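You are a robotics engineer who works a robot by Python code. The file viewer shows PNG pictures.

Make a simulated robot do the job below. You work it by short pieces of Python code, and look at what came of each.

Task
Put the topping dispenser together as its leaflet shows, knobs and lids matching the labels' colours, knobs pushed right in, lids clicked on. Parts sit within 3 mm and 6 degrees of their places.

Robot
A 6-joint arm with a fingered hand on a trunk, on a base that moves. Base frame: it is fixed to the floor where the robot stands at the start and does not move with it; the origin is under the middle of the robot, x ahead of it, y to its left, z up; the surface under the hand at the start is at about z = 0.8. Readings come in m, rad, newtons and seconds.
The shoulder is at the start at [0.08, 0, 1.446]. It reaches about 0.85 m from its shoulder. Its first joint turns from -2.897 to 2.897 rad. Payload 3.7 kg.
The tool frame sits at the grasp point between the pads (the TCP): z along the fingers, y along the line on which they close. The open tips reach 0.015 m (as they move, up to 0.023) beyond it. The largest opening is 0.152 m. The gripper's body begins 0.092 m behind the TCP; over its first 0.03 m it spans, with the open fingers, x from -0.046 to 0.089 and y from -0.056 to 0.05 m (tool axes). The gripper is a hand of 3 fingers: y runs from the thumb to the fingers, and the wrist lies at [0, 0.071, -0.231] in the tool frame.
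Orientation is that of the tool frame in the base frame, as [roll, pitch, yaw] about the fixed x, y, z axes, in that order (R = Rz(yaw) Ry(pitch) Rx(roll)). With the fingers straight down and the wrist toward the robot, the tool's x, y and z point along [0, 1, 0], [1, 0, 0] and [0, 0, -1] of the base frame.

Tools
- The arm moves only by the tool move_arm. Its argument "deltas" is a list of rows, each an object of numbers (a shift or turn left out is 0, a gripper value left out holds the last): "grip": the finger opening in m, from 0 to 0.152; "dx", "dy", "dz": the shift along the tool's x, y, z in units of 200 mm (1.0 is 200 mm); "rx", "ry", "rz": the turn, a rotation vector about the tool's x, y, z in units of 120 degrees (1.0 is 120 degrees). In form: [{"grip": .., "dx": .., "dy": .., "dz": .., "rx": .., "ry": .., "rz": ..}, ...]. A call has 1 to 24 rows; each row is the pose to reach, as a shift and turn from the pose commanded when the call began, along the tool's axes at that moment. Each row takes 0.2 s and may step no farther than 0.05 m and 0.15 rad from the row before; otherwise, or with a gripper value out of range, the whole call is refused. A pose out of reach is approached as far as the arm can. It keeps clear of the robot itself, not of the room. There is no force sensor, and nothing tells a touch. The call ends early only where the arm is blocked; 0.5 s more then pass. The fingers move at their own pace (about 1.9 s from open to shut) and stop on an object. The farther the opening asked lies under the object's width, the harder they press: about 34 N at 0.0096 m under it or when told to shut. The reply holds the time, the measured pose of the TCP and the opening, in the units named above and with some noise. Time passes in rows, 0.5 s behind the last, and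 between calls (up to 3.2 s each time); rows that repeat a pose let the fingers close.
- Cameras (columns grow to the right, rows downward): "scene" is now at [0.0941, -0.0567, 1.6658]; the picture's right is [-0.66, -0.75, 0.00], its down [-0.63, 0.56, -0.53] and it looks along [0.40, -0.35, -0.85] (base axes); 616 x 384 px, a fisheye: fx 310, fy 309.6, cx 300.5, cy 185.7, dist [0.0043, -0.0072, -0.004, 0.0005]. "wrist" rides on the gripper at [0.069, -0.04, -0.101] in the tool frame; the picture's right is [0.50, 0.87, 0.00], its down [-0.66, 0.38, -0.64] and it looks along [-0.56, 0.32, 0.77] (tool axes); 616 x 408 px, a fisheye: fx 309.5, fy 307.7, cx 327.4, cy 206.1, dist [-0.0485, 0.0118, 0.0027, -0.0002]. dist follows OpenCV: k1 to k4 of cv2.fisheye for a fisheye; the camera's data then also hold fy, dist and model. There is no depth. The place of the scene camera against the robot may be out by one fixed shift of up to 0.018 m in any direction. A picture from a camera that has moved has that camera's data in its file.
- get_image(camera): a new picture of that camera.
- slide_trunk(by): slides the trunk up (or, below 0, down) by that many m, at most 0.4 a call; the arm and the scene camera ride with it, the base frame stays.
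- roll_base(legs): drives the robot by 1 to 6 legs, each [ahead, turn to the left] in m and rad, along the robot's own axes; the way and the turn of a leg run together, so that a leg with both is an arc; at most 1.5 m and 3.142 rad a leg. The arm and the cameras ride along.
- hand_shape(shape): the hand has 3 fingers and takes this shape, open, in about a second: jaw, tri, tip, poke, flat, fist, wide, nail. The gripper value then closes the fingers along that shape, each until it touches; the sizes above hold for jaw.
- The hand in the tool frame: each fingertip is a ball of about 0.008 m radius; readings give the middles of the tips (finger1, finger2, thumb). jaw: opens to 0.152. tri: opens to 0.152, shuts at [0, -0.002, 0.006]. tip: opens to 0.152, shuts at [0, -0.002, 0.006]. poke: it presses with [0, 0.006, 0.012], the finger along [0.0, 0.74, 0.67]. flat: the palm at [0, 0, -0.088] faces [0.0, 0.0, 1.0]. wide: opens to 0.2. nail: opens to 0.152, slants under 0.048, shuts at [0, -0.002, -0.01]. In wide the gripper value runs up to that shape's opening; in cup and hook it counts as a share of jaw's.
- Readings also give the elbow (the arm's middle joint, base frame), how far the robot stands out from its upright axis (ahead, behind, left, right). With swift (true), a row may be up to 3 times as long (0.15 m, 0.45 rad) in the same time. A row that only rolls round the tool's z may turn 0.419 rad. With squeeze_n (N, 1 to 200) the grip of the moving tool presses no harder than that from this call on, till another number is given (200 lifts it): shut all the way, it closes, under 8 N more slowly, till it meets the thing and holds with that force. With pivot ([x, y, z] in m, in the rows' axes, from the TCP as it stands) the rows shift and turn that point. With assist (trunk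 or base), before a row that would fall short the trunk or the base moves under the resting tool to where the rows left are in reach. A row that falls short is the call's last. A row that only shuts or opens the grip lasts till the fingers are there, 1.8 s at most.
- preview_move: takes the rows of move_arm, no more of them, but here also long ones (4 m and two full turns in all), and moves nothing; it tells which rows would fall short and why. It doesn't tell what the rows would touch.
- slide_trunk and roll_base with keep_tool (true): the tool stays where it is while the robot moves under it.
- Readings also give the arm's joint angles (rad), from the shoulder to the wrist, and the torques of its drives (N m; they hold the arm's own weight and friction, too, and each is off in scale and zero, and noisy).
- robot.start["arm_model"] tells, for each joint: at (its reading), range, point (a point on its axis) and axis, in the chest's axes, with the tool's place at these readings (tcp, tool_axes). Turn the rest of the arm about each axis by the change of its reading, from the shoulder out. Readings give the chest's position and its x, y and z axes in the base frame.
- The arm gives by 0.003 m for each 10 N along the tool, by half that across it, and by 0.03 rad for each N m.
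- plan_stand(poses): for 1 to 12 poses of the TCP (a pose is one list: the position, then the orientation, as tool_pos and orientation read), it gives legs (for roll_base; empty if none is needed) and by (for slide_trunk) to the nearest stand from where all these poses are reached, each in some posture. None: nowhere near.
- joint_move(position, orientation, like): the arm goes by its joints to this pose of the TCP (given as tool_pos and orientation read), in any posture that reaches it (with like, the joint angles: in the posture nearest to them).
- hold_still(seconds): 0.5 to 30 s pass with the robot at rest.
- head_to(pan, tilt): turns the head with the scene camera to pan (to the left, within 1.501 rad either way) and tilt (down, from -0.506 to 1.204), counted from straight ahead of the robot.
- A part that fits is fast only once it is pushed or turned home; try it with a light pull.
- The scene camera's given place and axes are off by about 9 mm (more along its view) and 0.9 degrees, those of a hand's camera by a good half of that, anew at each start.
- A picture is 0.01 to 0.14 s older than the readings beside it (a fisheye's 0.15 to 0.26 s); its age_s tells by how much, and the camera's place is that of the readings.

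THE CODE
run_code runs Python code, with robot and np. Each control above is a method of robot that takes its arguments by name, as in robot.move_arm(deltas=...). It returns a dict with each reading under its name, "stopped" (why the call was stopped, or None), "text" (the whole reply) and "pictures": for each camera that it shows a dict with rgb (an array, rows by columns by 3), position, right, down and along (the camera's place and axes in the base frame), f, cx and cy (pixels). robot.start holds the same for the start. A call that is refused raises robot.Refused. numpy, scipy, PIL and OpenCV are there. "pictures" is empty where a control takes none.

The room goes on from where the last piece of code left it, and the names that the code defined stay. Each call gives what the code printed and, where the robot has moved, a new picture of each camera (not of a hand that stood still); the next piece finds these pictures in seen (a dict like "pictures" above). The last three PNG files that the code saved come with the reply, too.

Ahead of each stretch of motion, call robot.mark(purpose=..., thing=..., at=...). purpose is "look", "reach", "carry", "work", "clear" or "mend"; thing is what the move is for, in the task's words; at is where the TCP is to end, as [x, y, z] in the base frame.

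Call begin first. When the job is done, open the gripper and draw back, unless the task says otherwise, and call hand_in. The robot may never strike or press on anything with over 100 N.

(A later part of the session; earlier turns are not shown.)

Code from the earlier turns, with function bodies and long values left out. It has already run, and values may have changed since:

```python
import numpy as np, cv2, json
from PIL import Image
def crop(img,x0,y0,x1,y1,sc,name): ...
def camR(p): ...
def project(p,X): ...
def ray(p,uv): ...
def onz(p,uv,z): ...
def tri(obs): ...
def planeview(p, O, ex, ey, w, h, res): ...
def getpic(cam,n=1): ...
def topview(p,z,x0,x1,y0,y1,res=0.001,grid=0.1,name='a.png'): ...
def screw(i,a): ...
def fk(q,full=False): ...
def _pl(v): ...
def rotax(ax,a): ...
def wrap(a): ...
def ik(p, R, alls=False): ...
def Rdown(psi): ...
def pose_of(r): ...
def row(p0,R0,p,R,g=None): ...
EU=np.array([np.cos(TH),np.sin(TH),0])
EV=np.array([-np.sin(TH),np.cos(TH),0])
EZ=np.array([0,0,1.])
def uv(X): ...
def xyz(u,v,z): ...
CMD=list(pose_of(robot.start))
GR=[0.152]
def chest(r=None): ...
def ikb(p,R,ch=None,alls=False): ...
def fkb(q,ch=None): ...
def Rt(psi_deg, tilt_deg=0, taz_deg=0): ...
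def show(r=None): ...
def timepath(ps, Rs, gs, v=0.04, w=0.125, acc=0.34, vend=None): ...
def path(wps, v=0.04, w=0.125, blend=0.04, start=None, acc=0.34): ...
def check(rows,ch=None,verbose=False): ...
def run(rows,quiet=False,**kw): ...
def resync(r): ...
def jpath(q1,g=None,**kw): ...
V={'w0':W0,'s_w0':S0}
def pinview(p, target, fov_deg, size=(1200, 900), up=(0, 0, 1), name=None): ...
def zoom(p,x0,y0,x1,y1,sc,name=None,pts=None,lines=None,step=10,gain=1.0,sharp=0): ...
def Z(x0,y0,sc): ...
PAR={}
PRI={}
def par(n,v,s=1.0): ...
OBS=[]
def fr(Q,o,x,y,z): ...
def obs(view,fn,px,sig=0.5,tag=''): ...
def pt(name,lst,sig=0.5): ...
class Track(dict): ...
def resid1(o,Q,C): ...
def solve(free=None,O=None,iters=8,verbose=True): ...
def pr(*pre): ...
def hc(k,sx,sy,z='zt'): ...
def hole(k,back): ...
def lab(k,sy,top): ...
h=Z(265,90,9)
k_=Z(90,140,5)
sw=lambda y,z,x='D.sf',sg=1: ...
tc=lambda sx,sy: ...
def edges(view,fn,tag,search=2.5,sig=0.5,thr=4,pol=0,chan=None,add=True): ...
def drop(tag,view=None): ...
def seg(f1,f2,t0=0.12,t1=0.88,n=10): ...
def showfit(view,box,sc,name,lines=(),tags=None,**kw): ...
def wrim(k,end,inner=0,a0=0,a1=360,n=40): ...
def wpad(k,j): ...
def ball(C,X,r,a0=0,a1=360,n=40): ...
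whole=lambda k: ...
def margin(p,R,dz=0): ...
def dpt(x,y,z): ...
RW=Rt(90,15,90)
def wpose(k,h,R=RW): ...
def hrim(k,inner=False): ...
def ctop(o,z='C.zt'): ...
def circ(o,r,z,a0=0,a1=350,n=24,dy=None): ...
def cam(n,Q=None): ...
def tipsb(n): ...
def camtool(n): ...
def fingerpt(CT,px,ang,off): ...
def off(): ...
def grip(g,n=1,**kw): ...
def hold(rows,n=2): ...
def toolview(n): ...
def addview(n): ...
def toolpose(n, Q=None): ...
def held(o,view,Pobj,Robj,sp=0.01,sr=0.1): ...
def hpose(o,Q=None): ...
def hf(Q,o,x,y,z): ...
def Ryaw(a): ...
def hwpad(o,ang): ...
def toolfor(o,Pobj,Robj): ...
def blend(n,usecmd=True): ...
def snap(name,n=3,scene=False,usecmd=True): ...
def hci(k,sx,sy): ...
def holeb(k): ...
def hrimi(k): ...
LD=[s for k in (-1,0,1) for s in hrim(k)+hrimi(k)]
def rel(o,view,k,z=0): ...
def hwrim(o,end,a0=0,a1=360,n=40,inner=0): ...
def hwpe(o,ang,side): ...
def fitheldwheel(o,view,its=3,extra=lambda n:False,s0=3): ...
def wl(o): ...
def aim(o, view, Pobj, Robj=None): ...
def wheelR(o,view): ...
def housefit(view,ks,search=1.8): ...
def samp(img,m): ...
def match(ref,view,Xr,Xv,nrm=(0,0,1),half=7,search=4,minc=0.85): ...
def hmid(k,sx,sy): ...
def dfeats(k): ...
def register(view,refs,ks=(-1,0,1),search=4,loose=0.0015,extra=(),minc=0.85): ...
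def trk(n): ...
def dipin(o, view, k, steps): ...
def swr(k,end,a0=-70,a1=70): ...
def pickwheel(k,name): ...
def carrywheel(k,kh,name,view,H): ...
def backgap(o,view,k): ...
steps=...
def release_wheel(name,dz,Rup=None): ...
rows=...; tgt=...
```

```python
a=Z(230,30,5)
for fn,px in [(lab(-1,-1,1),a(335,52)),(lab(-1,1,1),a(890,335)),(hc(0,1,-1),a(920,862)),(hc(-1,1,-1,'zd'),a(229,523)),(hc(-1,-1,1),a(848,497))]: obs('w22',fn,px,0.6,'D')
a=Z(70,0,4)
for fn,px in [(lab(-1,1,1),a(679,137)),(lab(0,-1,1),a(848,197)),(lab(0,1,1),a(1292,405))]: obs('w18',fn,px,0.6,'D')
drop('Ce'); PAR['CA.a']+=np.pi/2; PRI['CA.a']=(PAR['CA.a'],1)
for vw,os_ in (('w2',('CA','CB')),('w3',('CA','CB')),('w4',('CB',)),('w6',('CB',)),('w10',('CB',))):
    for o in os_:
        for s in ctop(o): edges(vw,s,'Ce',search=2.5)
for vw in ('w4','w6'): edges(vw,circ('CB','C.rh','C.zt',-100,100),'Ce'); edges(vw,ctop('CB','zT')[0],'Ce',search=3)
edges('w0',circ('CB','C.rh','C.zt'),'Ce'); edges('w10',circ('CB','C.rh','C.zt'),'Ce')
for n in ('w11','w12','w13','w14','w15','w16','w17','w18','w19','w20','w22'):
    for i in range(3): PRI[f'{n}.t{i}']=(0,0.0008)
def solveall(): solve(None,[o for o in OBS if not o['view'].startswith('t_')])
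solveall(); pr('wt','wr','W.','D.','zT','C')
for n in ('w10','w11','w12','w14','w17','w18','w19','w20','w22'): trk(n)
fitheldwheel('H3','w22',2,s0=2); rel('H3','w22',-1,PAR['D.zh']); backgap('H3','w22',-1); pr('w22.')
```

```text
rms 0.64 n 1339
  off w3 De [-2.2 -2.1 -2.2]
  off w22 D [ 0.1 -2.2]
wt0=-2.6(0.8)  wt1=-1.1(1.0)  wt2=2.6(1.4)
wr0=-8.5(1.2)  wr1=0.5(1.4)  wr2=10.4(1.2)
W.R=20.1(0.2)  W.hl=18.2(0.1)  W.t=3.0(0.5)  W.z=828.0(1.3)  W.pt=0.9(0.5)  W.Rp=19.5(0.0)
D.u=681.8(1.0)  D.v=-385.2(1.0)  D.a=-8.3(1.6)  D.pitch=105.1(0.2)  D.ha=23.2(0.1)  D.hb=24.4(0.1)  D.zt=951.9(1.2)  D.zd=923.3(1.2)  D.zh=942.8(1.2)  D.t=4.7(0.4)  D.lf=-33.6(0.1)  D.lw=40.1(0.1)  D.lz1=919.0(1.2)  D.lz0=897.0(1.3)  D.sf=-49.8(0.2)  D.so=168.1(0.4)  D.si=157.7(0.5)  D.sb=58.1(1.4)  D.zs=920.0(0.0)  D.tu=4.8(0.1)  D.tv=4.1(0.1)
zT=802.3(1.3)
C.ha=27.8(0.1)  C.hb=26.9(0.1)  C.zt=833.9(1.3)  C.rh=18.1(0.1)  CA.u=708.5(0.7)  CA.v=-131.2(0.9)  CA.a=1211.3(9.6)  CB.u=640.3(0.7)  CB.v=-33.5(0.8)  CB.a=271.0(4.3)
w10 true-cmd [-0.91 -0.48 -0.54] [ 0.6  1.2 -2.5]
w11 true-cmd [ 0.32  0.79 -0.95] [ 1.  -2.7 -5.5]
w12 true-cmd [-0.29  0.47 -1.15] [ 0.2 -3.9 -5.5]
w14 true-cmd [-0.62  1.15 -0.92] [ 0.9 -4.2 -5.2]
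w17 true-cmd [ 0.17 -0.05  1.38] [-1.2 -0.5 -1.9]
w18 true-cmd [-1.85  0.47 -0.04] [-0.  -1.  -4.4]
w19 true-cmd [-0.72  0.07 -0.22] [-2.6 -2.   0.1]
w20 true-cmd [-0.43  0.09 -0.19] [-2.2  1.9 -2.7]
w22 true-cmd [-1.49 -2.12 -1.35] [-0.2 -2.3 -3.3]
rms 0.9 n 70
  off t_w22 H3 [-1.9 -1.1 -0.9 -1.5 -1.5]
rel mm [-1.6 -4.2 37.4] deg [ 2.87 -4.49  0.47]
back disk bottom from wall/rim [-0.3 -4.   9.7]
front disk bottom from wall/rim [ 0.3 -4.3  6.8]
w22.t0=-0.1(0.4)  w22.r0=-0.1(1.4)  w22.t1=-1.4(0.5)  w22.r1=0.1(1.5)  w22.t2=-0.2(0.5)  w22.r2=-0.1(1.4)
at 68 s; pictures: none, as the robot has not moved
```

```python
fitheldwheel('H3','w22',4,s0=3.5); rel('H3','w22',-1,PAR['D.zh']); backgap('H3','w22',-1); pr('H3')
def dipf(o,view,k,steps):
    R0=wheelR(o,view); Rd=Ryaw(PAR['D.a']); ub=PAR['D.ha']-PAR['D.tu']; out=[]
    for du,dz,pit in steps:
        Rp=rotax(Rd[:,1],np.radians(-pit)); B=dpt(-ub+du,k*PAR['D.pitch'],PAR['D.zt']+dz)
        c=B-Rp@Rd@np.array([-PAR['W.hl'],0,-PAR['W.R']]); p,Rr=aim(o,view,c,Rp@R0); out.append((p,Rr,GR[0]))
    return out
rows=hold(dipf('H3','w22',-1,[(0.002,0.005,5),(0.003,0.002,6),(0.003,0.0,6.5),(0.003,-0.0015,6.5),(0.0028,-0.002,6.5)]),2)
if check(rows):
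    robot.mark(purpose='carry',thing='third wheel',at=rows[-1][0].tolist()); run(rows); snap('w23',4)
    EXG=[(lab(-1,-1,1),EU,'w22'),(lab(-1,1,1),EU,'w22'),(hc(-1,1,-1,'zd'),EZ,'w22'),(hmid(0,1,-1),EZ,'w22'),(sw('D.si','D.zd','D.lf',-1),EZ,'w22'),(sw('D.so','D.zd','D.sb',-1),EZ,'w22')]
    fitheldwheel('H3','w23',3,s0=2.5); register('w23',[('w22',-1),('w19',0)],ks=(-1,),extra=EXG,search=6,loose=0.001); rel('H3','w23',-1,PAR['D.zh']); trk('w23'); pr('H3'); backgap('H3','w23',-1)
    showfit('w23',(230,30,440,250),5,'a.png',LD,sharp=0.5);
```

```text
rms 0.71 n 86
rel mm [-0.4 -3.6 35.4] deg [ 0.35 -4.09 -0.48]
back disk bottom from wall/rim [ 0.7 -3.8  7.5]
front disk bottom from wall/rim [ 1.3 -3.5  4.9]
H3.t0=-0.2(0.2)  H3.r0=6.0(6.7)  H3.t1=8.8(0.1)  H3.r1=1.5(3.6)  H3.t2=19.7(0.2)  H3.r2=-8.1(4.4)
rows 7 min margin 0.66 max joint step 0.05 lowest elbow 1.24 end q [ 0.46  0.71  0.96 -0.29 -1.32 -2.18]
t 69.5 uvz [ 0.68   -0.5019  0.9897] psi 91.9 zdir [ 0.104  0.253 -0.962] w 0.039 stopped None
   meas-cmd mm [-0.6 -0.2 -0.2] deg [-0.3   0.17 -0.3 ] q [0.463, 0.707, 0.0, 0.963, -0.293, -1.321, -2.178] tq [0.14, 16.04, -0.57, 4.79, -0.21, 0.27, -0.08] chest z 1.4756
   tips [[0.0245, 0.0139, 0.0059], [-0.0244, 0.0144, 0.0054], [0.0001, -0.027, 0.006]]
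rms 0.72 n 85
rms 0.55 n 20
w23.t0=-0.4(0.2)  w23.r0=0.4(1.4)  w23.t1=-0.2(0.2)  w23.r1=0.2(1.4)  w23.t2=0.8(0.3)  w23.r2=-0.8(1.3)
rel mm [ 1.6  1.5 30.8] deg [-0.09 -6.48  0.5 ]
w23 true-cmd [-0.72 -0.71  0.73] [-2.4  1.9 -3.8]
H3.t0=-0.8(0.2)  H3.r0=1.3(6.8)  H3.t1=8.8(0.1)  H3.r1=-2.3(3.6)  H3.t2=20.2(0.2)  H3.r2=1.0(4.5)
back disk bottom from wall/rim [3.5 1.7 3.8]
front disk bottom from wall/rim [ 4.2  1.4 -0.3]
at 70 s; pictures: scene, wrist, a.png
```

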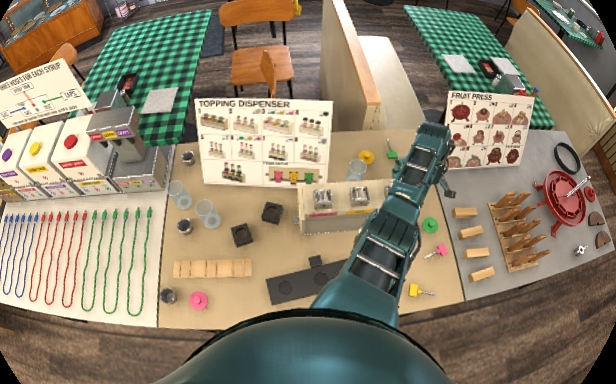

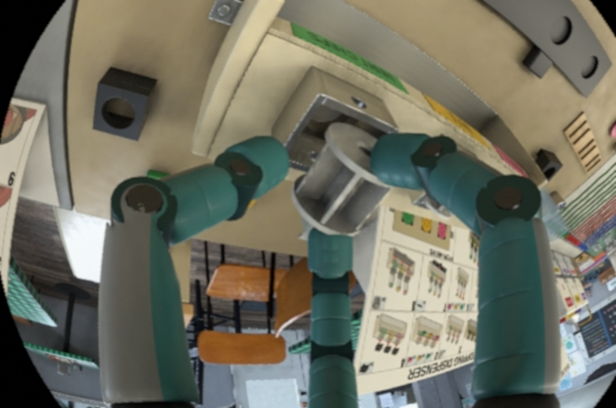

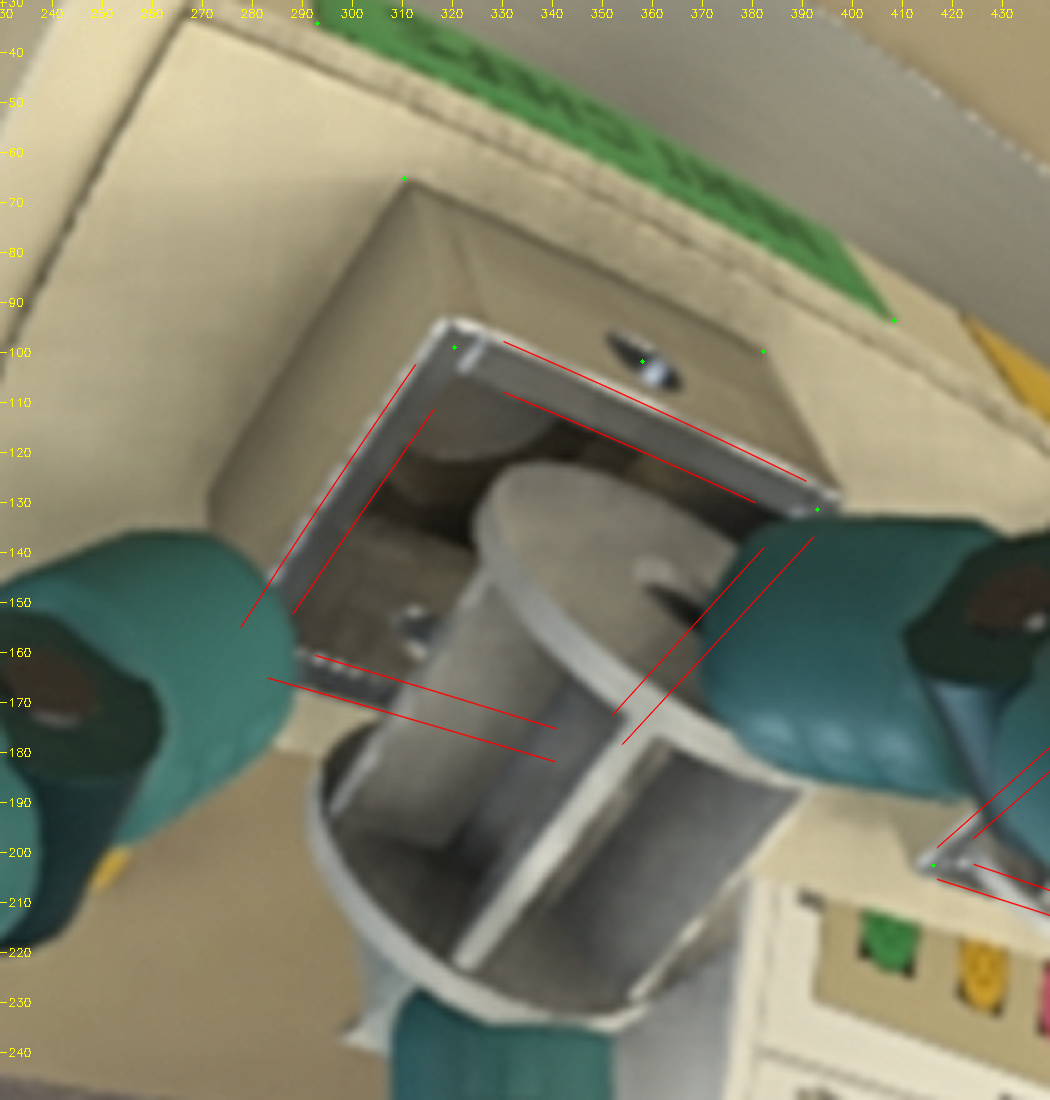

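```python
steps=[(0.003,-0.0015,6.5),(0.0015,-0.0022,6.5),(0.0002,-0.0022,6.5),(-0.0002,-0.0022,6.5),(-0.0002,-0.0035,6),(-0.0001,-0.005,5),(0.0001,-0.007,3.5),(0.0004,-0.009,2),(0.0006,-0.012,1),(0.0007,-0.014,0.5)]
rows=hold(dipf('H3','w23',-1,steps),1); check(rows)
run(rows); snap('w24',3)
register('w24',[('w23',-1),('w20',0),('w16',1)],ks=(-1,),extra=EXG,loose=0.001); rel('H3','w24',-1,PAR['D.zh']); trk('w24')
showfit('w24',(250,60,440,250),6,'a.png',LD,sharp=0.5);
```

```text
rows 11 min margin 0.42 max joint step 0.08 lowest elbow 1.24 end q [ 0.44  0.83  0.66 -0.37 -1.24 -2.11]
t 72.1 uvz [ 0.6808 -0.5021  0.9746] psi 89.9 zdir [ 0.011  0.259 -0.966] w 0.0385 stopped None
   meas-cmd mm [-0.2  1.1 -0. ] deg [-0.03 -0.12 -0.28] q [0.436, 0.826, 0.0, 0.675, -0.363, -1.25, -2.114] tq [0.2, 16.92, -0.05, 4.86, -0.22, 0.15, -0.04] chest z 1.4756
   tips [[0.0243, 0.0142, 0.0068], [-0.0244, 0.0144, 0.0054], [0.0001, -0.027, 0.006]]
rms 0.64 n 18
w24.t0=-0.1(0.2)  w24.r0=0.9(1.4)  w24.t1=0.4(0.1)  w24.r1=-0.0(1.4)  w24.t2=0.4(0.3)  w24.r2=-1.0(1.3)
rel mm [ 0.7  1.4 15.4] deg [ 0.15 -0.74 -0.05]
w24 true-cmd [-0.37  0.6   0.67] [ 1.3 -2.  -4.4]
at 72 s; pictures: scene, wrist, a.png
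```

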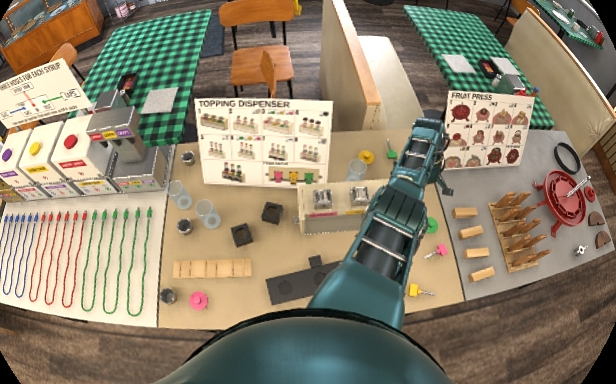

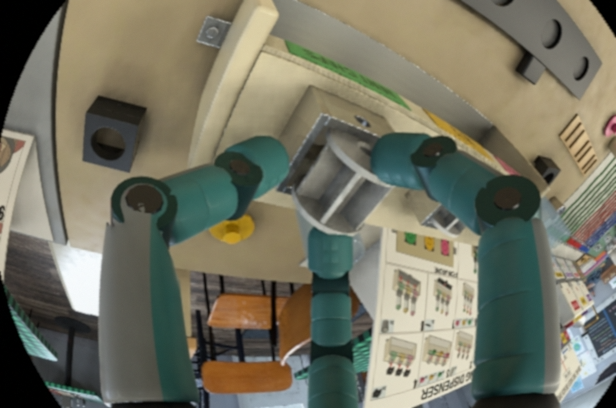

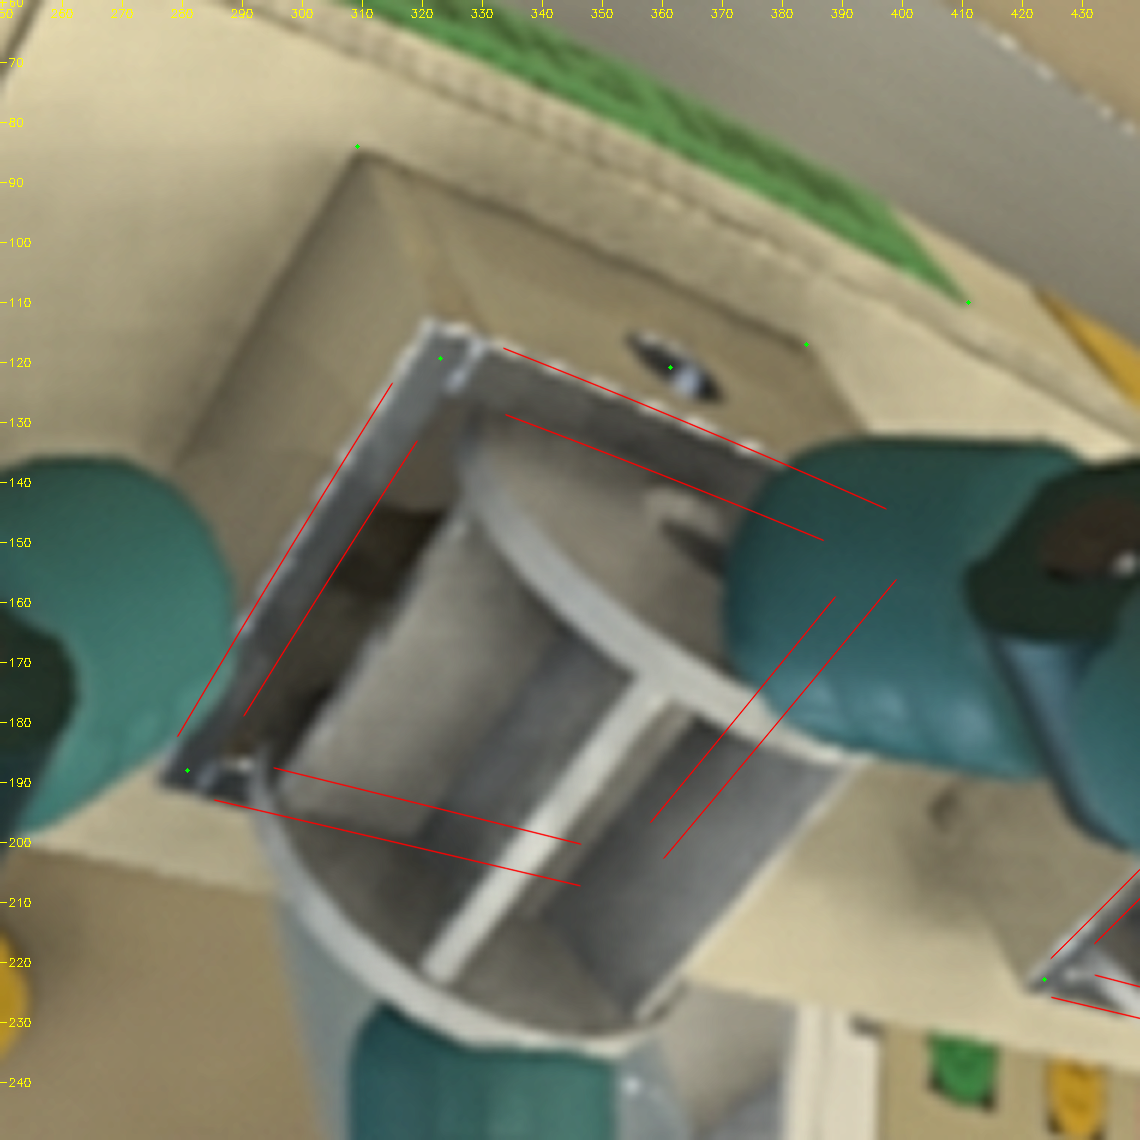

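```python
p=CMD[0]+xyz(-0.0003,-0.0011,-0.0095)
rows=hold(path([(p,CMD[1])],v=0.005),1)
if check(rows):
    run(rows)
    robot.mark(purpose='clear',thing='third wheel',at=(CMD[0]+[0,0,0.035]).tolist())
    rows=[(CMD[0],CMD[1],0.05),(CMD[0],CMD[1],0.06),(CMD[0]+[0,0,0.001],CMD[1],0.066)]
    rows+=path([(CMD[0]+[0,0,0.04],RW,0.068)],start=rows[-1],v=0.02); check(rows); run(hold(rows,1)); snap('w25',4,scene=True)
    register('w25',[('w21',0),('w17',1),('w22',-1)],ks=(-1,),extra=EXG,loose=0.002,search=6); trk('w25')
    showfit('w25',(250,40,420,200),7,'a.png',LD+[swr(-1,1),swr(-1,-1)],sharp=0.5);
```

```text
rows 6 min margin 0.34 max joint step 0.03 lowest elbow 1.27 end q [ 0.44  0.85  0.57 -0.37 -1.18 -2.09]
t 73.4 uvz [ 0.6812 -0.5033  0.9664] psi 89.8 zdir [ 0.012  0.259 -0.966] w 0.0387 stopped None
   meas-cmd mm [0.5 0.9 1.3] deg [-0.03 -0.18 -0.34] q [0.438, 0.848, 0.0, 0.592, -0.372, -1.192, -2.093] tq [0.1, 16.49, -0.09, 4.78, -0.28, 0.07, -0.06] chest z 1.4756
   tips [[0.024, 0.0138, 0.0062], [-0.0242, 0.0138, 0.0065], [0.0001, -0.027, 0.006]]
rows 8 min margin 0.34 max joint step 0.08 lowest elbow 1.27 end q [ 0.44  0.82  0.81 -0.36 -1.37 -2.17]
t 76.2 uvz [ 0.6803 -0.504   1.0077] psi 89.8 zdir [ 0.005  0.261 -0.965] w 0.0669 stopped None
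   meas-cmd mm [-0.3  0.3  2.6] deg [ 0.1  -0.23 -0.29] q [0.436, 0.81, 0.0, 0.827, -0.356, -1.382, -2.164] tq [0.17, 16.73, -0.18, 4.23, -0.21, 0.15, -0.11] chest z 1.4758
   tips [[0.0351, 0.0211, 0.0057], [-0.036, 0.0216, 0.0066], [-0.0001, -0.0417, 0.0067]]
rms 0.87 n 24
  off w25 Dm [-1.   1.7]
w25.t0=-0.2(0.2)  w25.r0=0.5(1.4)  w25.t1=0.6(0.2)  w25.r1=0.2(1.4)  w25.t2=-0.9(0.4)  w25.r2=-1.1(1.3)
w25 true-cmd [-0.48  0.73  0.01] [ 1.1 -2.2 -5. ]
at 76 s; pictures: scene, wrist, a.png
```

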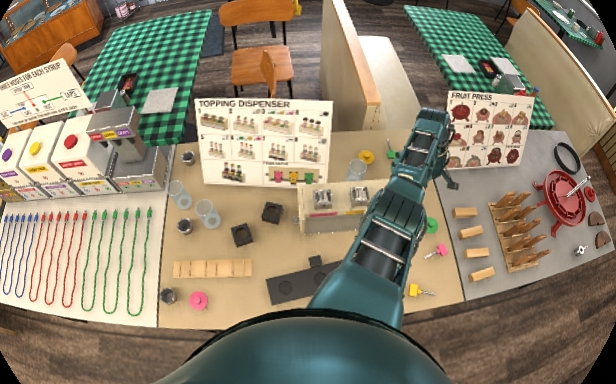

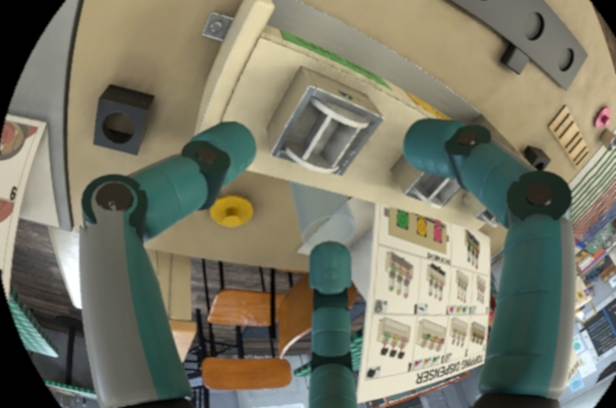

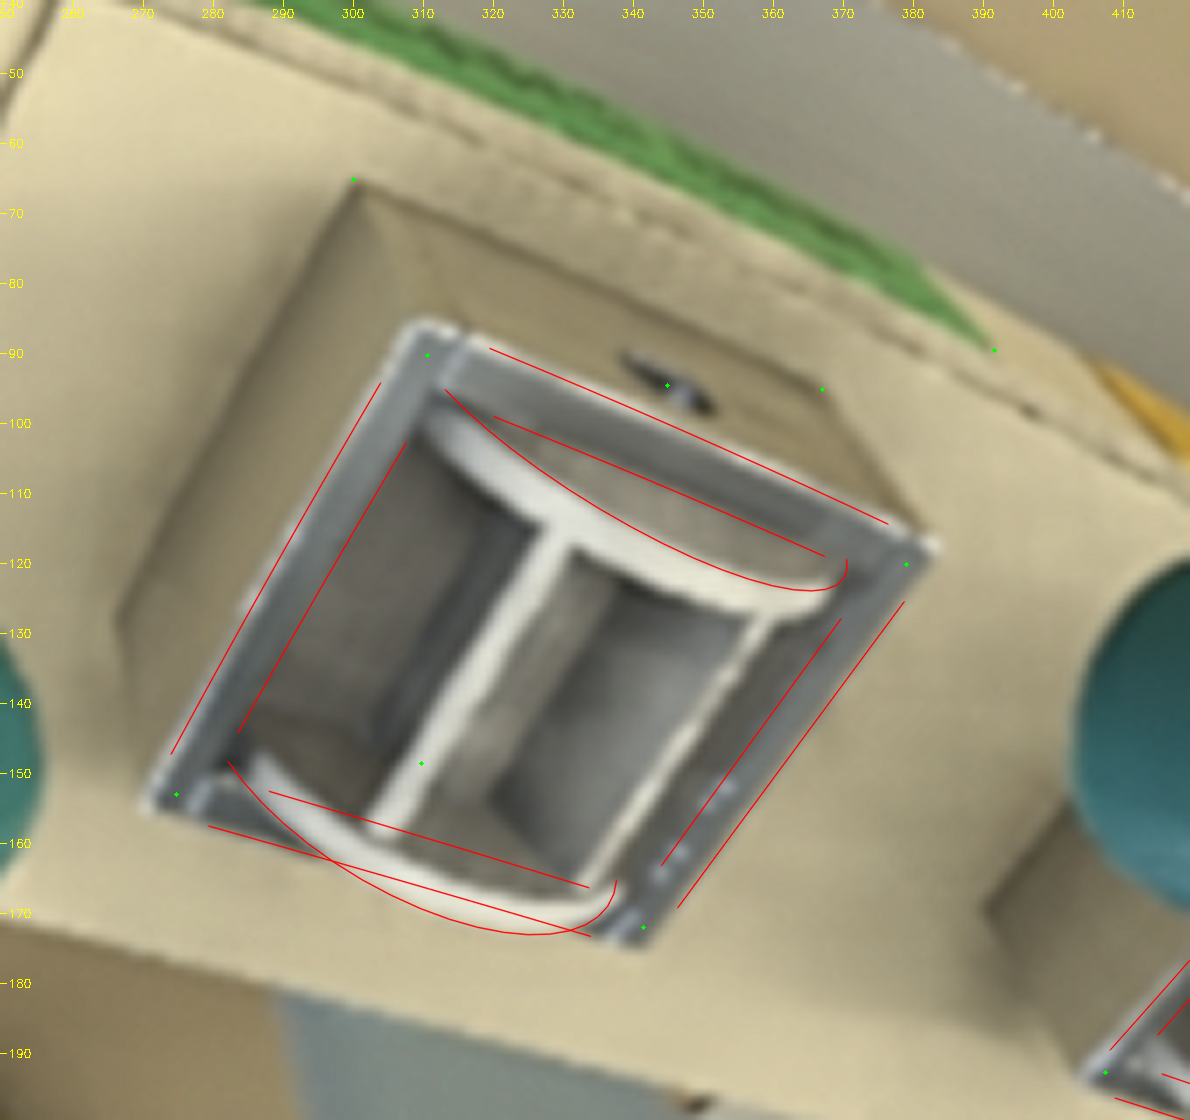

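```python
ims=[zoom(V['w20'],50,175,110,250,10,sharp=0.6),zoom(V['w10'],0,145,60,220,10,sharp=0.6)]
Image.fromarray(np.hstack(ims)).save('a.png')
zoom(V['s_w4'],400,200,465,305,11,'b.png',sharp=0.4)
ims=[zoom(V['w18'],10,75,70,165,9,gain=1.6),zoom(V['w24'],78,90,158,180,9,gain=1.6)]
Image.fromarray(np.hstack(ims)).save('c.png')
```

```text
at 76 s; pictures: a.png, b.png, c.png
```

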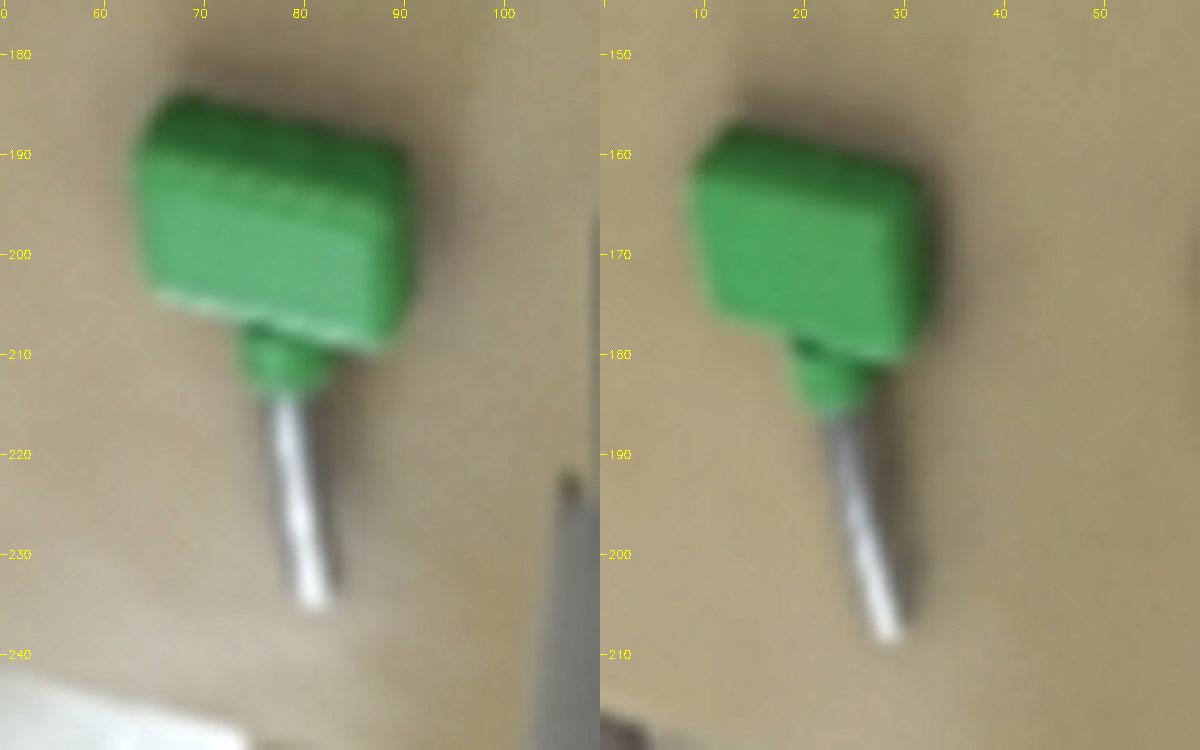

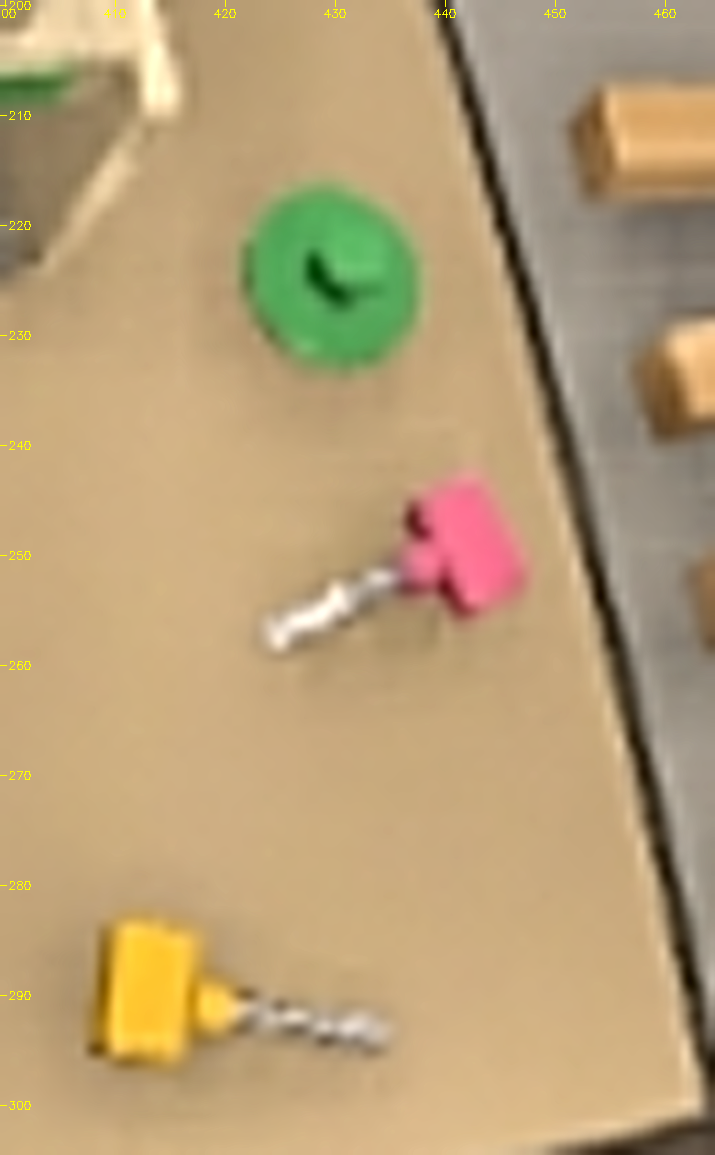

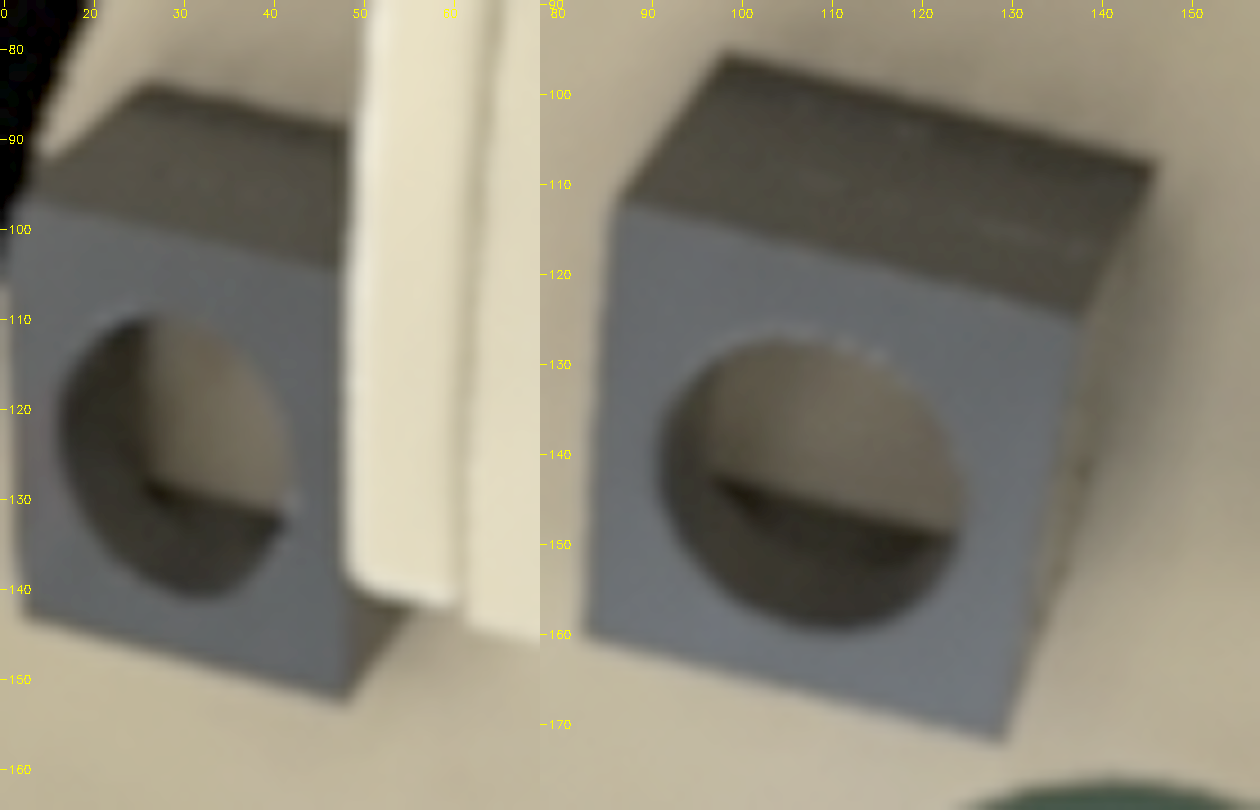

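```python
for n,v in dict(wl=0.026,wb=0.018,wt=0.007,hl=0.01,hr=0.007,L=0.06,sr=0.003).items(): par('K.'+n,v,0.01)
for o,(u,v,a_) in dict(KG=(0.92,-0.575,0),KY=(0.41,-0.545,-1.8),KP=(0.52,-0.645,1.85)).items(): par(o+'.u',u); par(o+'.v',v); par(o+'.a',a_)
kc=lambda o,x,sy,z:(lambda Q:fr(Q,o,x*Q['K.wl'],sy*Q['K.wb'],Q['zT']+z*2*Q['K.wt']))
kax=lambda o,n:(lambda Q:fr(Q,o,Q[n],0,Q['zT']+Q['K.wt']))
a=Z(50,175,10); b=Z(-60,145,10); c=Z(400,200,11)
for vw,lst in (('w20',[(kc('KG',-1,-1,1),a(133,158)),(kc('KG',-1,1,1),a(394,213)),(kc('KG',0,1,1),a(387,355)),(kc('KG',0,-1,1),a(148,299)),(kc('KG',-1,-1,0),a(178,90)),(kc('KG',-1,1,0),a(412,148)),(kax('KG','K.L'),a(315,600))]),
   ('w10',[(kc('KG',-1,-1,1),b(689,173)),(kc('KG',-1,1,1),b(890,208)),(kc('KG',0,1,1),b(906,370)),(kc('KG',0,-1,1),b(710,323)),(kc('KG',-1,-1,0),b(735,120)),(kc('KG',-1,1,0),b(925,172)),(kax('KG','K.L'),b(890,636))]),
   ('s_w4',[(kc('KY',-1,1,1),c(110,918)),(kc('KY',0,1,1),c(203,928)),(kc('KY',0,-1,1),c(188,1064)),(kc('KY',-1,-1,1),c(104,1060)),(kax('KY','K.L'),c(390,1033)),
            (kc('KP',-1,-1,1),c(478,470)),(kc('KP',-1,1,1),c(529,590)),(kc('KP',0,1,1),c(470,617)),(kc('KP',0,-1,1),c(418,497)),(kax('KP','K.L'),c(262,640))]),
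   ('s_w0',[(kax('KY','K.L'),h(1408,1011)),(kax('KP','K.L'),h(1212,782)),(kax('KG','K.L'),h(610,42))]),('s_w2',[(kax('KY','K.L'),k_(1243,492)),(kax('KP','K.L'),k_(1077,396))])):
    for fn,px in lst: obs(vw,fn,px,0.6,'K')
par('CC.u',0.79); par('CC.v',-0.64); par('CC.a',0)
cc=lambda o,sx,sy,z='C.zt':(lambda Q:fr(Q,o,sx*Q['C.ha'],sy*Q['C.hb'],Q[z]))
a=Z(78-60,90,9)
for fn,px in [(cc('CC',-1,-1),a(613,200)),(cc('CC',-1,1),a(1082,318)),(cc('CC',1,1),a(1007,746)),(cc('CC',1,-1),a(582,638)),(cc('CC',-1,-1,'zT'),a(724,50)),(cc('CC',-1,1,'zT'),a(1163,160))]: obs('w24',fn,px,0.5,'CC')
a=Z(10,75,9)
for fn,px in [(cc('CC',1,1),a(348,706)),(cc('CC',1,-1),a(20,618)),(cc('CC',-1,-1,'zT'),a(147,80))]: obs('w18',fn,px,0.5,'CC')
pt('lidG',[('s_w4',c(356,255)),('s_w2',k_(992,244))],0.8)
pt('lidY',[('s_w4',Z(160,120,4)(828,140)),('s_w2',k_(523,192)),('w25',(231.5,213.5))],0.8)
drop('gtip'); solveall(); pr('K','CC','lid','zT','D.z','wt','wr')
zoom(cam('w25'),200,180,370,270,7,'a.png',gain=1.2);
```

```text
rms 0.65 n 1479
  off w3 De [-2.2 -2.1 -2.2]
  off w22 D [ 0.1 -2.2]
  off w25 Dm [-1.   1.7]
  off w10 K [-0.2  2.2]
K.wl=24.9(0.7)  K.wb=18.1(0.3)  K.wt=5.7(0.3)  K.hl=10.0(0.0)  K.hr=7.0(0.0)  K.L=62.7(0.9)  K.sr=3.0(0.0)  KG.u=919.5(1.5)  KG.v=-574.9(1.3)  KG.a=-18.9(8.8)  KY.u=410.2(1.7)  KY.v=-547.0(1.7)  KY.a=-1877.2(20.2)  KP.u=525.5(1.8)  KP.v=-654.3(1.9)  KP.a=1803.3(21.1)
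CC.u=795.4(1.2)  CC.v=-631.9(1.2)  CC.a=-32.8(5.6)
lidP.0=440.2(1.0)  lidP.1=105.5(0.9)  lidP.2=826.4(1.5)  lidG.0=612.3(19.6)  lidG.1=-636.2(24.1)  lidG.2=840.5(49.2)  lidY.0=901.9(3.9)  lidY.1=-473.5(1.7)  lidY.2=814.9(4.0)
zT=802.2(1.2)
D.zt=951.9(1.2)  D.zd=923.2(1.2)  D.zh=942.8(1.2)  D.zs=920.0(0.0)
wt0=-2.6(0.8)  wt1=-0.8(1.0)  wt2=2.8(1.3)
wr0=-7.7(1.2)  wr1=0.5(1.2)  wr2=10.4(1.1)
at 76 s; pictures: a.png
```

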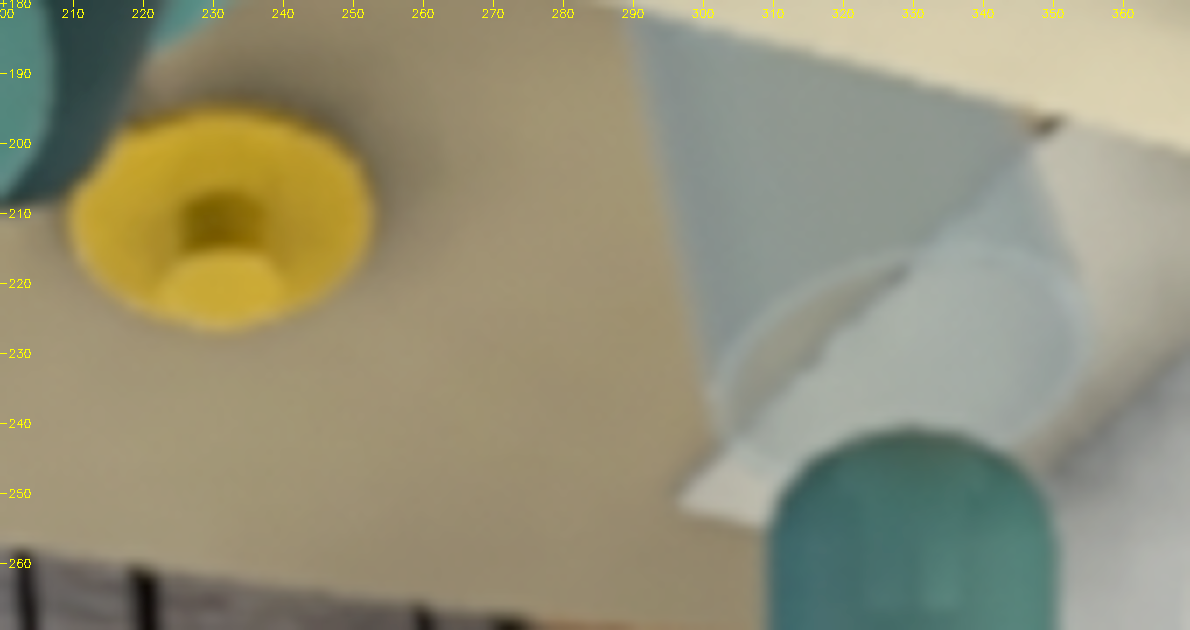

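```python
def kpose(o,h,xp=-0.019):
    psi=np.degrees(PAR[o+'.a'])+120; return fr(PAR,o,xp,0,PAR['zT']+0.0142+h),Rt(psi)
tgt,Rk=kpose('KY',0.035)
rows=path([(xyz(0.56,-0.52,0.99),Rt(70,10,60),0.07),(xyz(0.45,-0.525,0.90),Rt(32,4,0),0.07),(tgt,Rk,0.07)],blend=0.05)
if check(rows):
    robot.mark(purpose='reach',thing='yellow knob',at=tgt.tolist()); run(hold(rows,2)); snap('w26',4)
    def kwire(f):
        # f(x,y,z)->points; z from the axis
        wl_,wb,wt_,hl,hr,Lk,sr=[PAR['K.'+n] for n in('wl','wb','wt','hl','hr','L','sr')]; a=np.linspace(0,2*np.pi,25)
        out=[f(np.array([0,-wl_,-wl_,0,0]),np.array([-wb,-wb,wb,wb,-wb]),np.full(5,z)) for z in(wt_,-wt_)]
        out+=[f(np.full(25,hl),hr*np.cos(a),hr*np.sin(a)),f(np.full(25,Lk),sr*np.cos(a),sr*np.sin(a)),f(np.linspace(0,Lk,9),np.zeros(9),np.zeros(9))]; return out
    def kw(o): return kwire(lambda x,y,z:fr(PAR,o,x,y,z+PAR['zT']+PAR['K.wt']))
    showfit('w26',(170,80,400,260),6,'a.png',kw('KY'),sharp=0.4)
```

```text
rows 15 min margin 0.34 max joint step 0.17 lowest elbow 1.16 end q [ 0.75  0.38  0.97 -0.63 -1.66 -1.12]
t 79.7 uvz [ 0.4148 -0.5295  0.8516] psi 12.5 zdir [-0.002 -0.003 -1.   ] w 0.069 stopped None
   meas-cmd mm [-1.1 -0.5  0.2] deg [-0.2   0.11  0.09] q [0.757, 0.384, 0.0, 0.969, -0.637, -1.655, -1.114] tq [-0.26, 11.04, -0.41, 4.33, -0.5, -0.28, -0.05] chest z 1.4758
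   tips [[0.0367, 0.0212, 0.0062], [-0.0367, 0.0213, 0.0062], [0.0001, -0.0437, 0.006]]
at 80 s; pictures: scene, wrist, a.png
```

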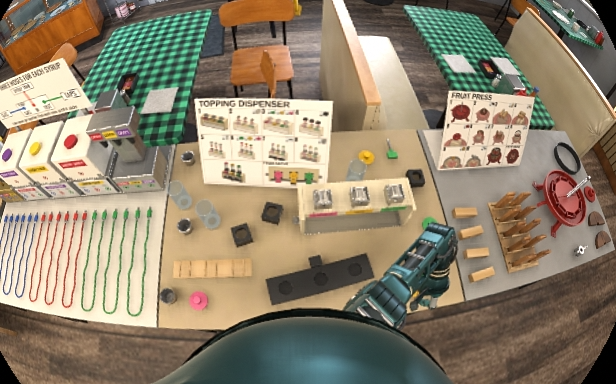

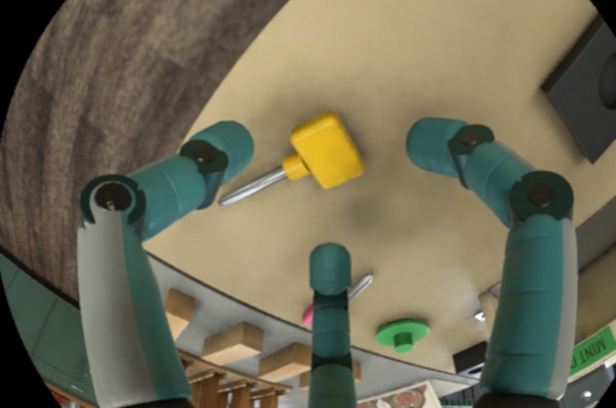

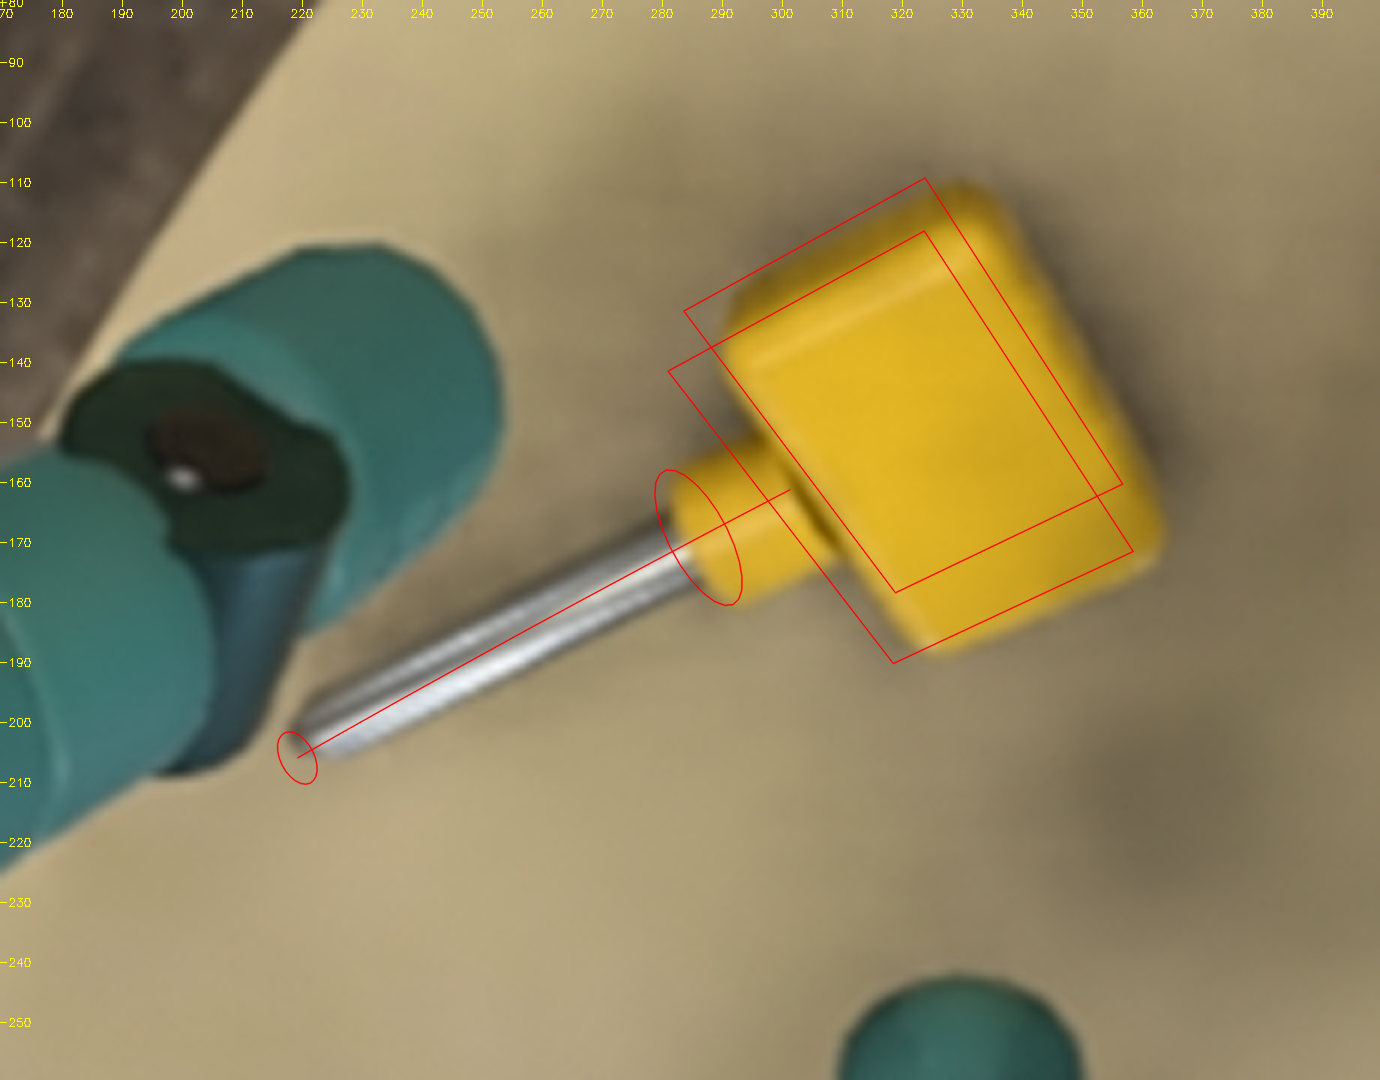

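```python
par('K.rb',0.003,0.001)
for n,v,s in (('K.wt',0.007,0.0008),('K.hl',0.011,0.002),('K.hr',0.0068,0.001),('K.sr',0.0033,0.0006),('K.wb',0.0185,0.002),('K.wl',0.026,0.002),('K.L',0.061,0.003)): PAR[n]=v; PRI[n]=(v,s)
drop('K')
def cylsil(view,fA,fB,r,sgn,t0=0.1,t1=0.9,n=8):
    Cp=cam(view)['position']; t=np.linspace(t0,t1,n)[:,None]
    def fn(Q):
        A,B=fA(Q),fB(Q); a=(B-A)/np.linalg.norm(B-A); X=A*(1-t)+B*t; d=X-Cp; d=d-np.outer(d@a,a); D=np.linalg.norm(d,axis=1,keepdims=True); d=d/D; rr=r(Q)
        nn=np.cross(a,d); s=np.sign(nn[0]@sgn(Q)) if callable(sgn) else sgn
        return X+s*rr*nn*np.sqrt(1-(rr/D)**2)-d*rr*rr/D
    return fn
def knobfeats(view,f):
    P=lambda sx,sy,sz:(lambda Q:f(Q,-Q['K.rb'] if sx>0 else -Q['K.wl']+Q['K.rb'],sy*(Q['K.wb']-Q['K.rb']),sz*(Q['K.wt']-Q['K.rb'])))
    dirn=lambda x,y,z:(lambda Q:f(Q,x,y,z)-f(Q,0.,0.,0.)); rb=lambda Q:Q['K.rb']; ax=lambda g:(lambda Q:f(Q,g(Q),0.,0.))
    a=np.radians(np.linspace(-75,75,10))
    F=dict(near=cylsil(view,P(-1,-1,-1),P(1,-1,-1),rb,dirn(0,-1.,-1.)),far=cylsil(view,P(-1,1,1),P(1,1,1),rb,dirn(0,1.,1.)),
      rear=cylsil(view,P(-1,-1,-1),P(-1,1,-1),rb,dirn(-1.,0,-1.)),
      front1=cylsil(view,P(1,-1,1),P(1,1,1),rb,dirn(1.,0,1.),0.02,0.22,4),front2=cylsil(view,P(1,-1,1),P(1,1,1),rb,dirn(1.,0,1.),0.75,0.98,4),
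      hub1=cylsil(view,ax(lambda Q:0.003),ax(lambda Q:Q['K.hl']),lambda Q:Q['K.hr'],1,0.1,0.8,4),hub2=cylsil(view,ax(lambda Q:0.004),ax(lambda Q:Q['K.hl']),lambda Q:Q['K.hr'],-1,0.1,0.8,4),
      hubend=lambda Q:f(Q,Q['K.hl']+0*a,Q['K.hr']*np.sin(a-0.35),Q['K.hr']*np.cos(a-0.35)),
      sh1=cylsil(view,ax(lambda Q:Q['K.hl']),ax(lambda Q:Q['K.L']),lambda Q:Q['K.sr'],1,0.1,0.88,10),sh2=cylsil(view,ax(lambda Q:Q['K.hl']),ax(lambda Q:Q['K.L']),lambda Q:Q['K.sr'],-1,0.1,0.88,10))
    return F
def tablef(o):
    par(o+'.p',0,0.04); par(o+'.dz',0,0.0005)
    def f(Q,x,y,z):
        x,y,z=np.broadcast_arrays(x,y,z); c,s=np.cos(Q[o+'.p']),np.sin(Q[o+'.p']); x0=Q['K.hl']*(Q[o+'.p']>0)
        return fr(Q,o,c*x+s*z,y,Q['zT']+Q['K.wt']+Q[o+'.dz']-s*(x-x0)+c*z)
    return f
CHK=dict(Y=(0.6,0.4,-1),P=(1,-1,0),G=(-1,1,0))
def fitknob(view,f,tag,col,free,its=4,s0=5,skip=(),shaftchan=(-1,0,1)):
    for it in range(its):
        drop(tag,view); s=[s0,3,2,2,2,2][it]; F=knobfeats(view,f)
        for n,fn in F.items():
            if n in skip: continue
            if n.startswith('sh'): edges(view,fn,tag,search=min(s,2.5),chan=shaftchan,thr=2,sig=0.5)
            else: edges(view,fn,tag,search=s,chan=CHK[col],thr=5,sig=0.4)
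        solve(free,[o for o in OBS if o['tag']==tag and o['view']==view],verbose=it==its-1)
    return list(knobfeats(view,f).values())
fY=tablef('KY'); PAR['KY.v']+=0.003; PAR['KY.u']+=0.001; addview('w26')
FL=fitknob('w26',fY,'KYe','Y',lambda n:n.startswith('KY.') or n.startswith('K.') and n!='K.L',5); pr('K.','KY')
showfit('w26',(200,95,380,220),8,'a.png',FL+kwire(lambda x,y,z:fY(PAR,x,y,z))[3:],sharp=0.4); zoom(V['w26'],205,150,305,215,14,'b.png',sharp=0.6);
```

```text
rms 0.52 n 70
K.wl=24.7(0.5)  K.wb=18.9(0.4)  K.wt=6.9(0.6)  K.hl=11.5(0.3)  K.hr=6.6(0.1)  K.L=61.0(0.9)  K.sr=3.3(0.1)  K.rb=3.1(0.9)
KY.u=411.6(0.3)  KY.v=-544.2(0.6)  KY.a=-1914.9(5.4)  KY.p=-10.7(11.9)  KY.dz=-0.0(0.5)
at 80 s; pictures: a.png, b.png
```

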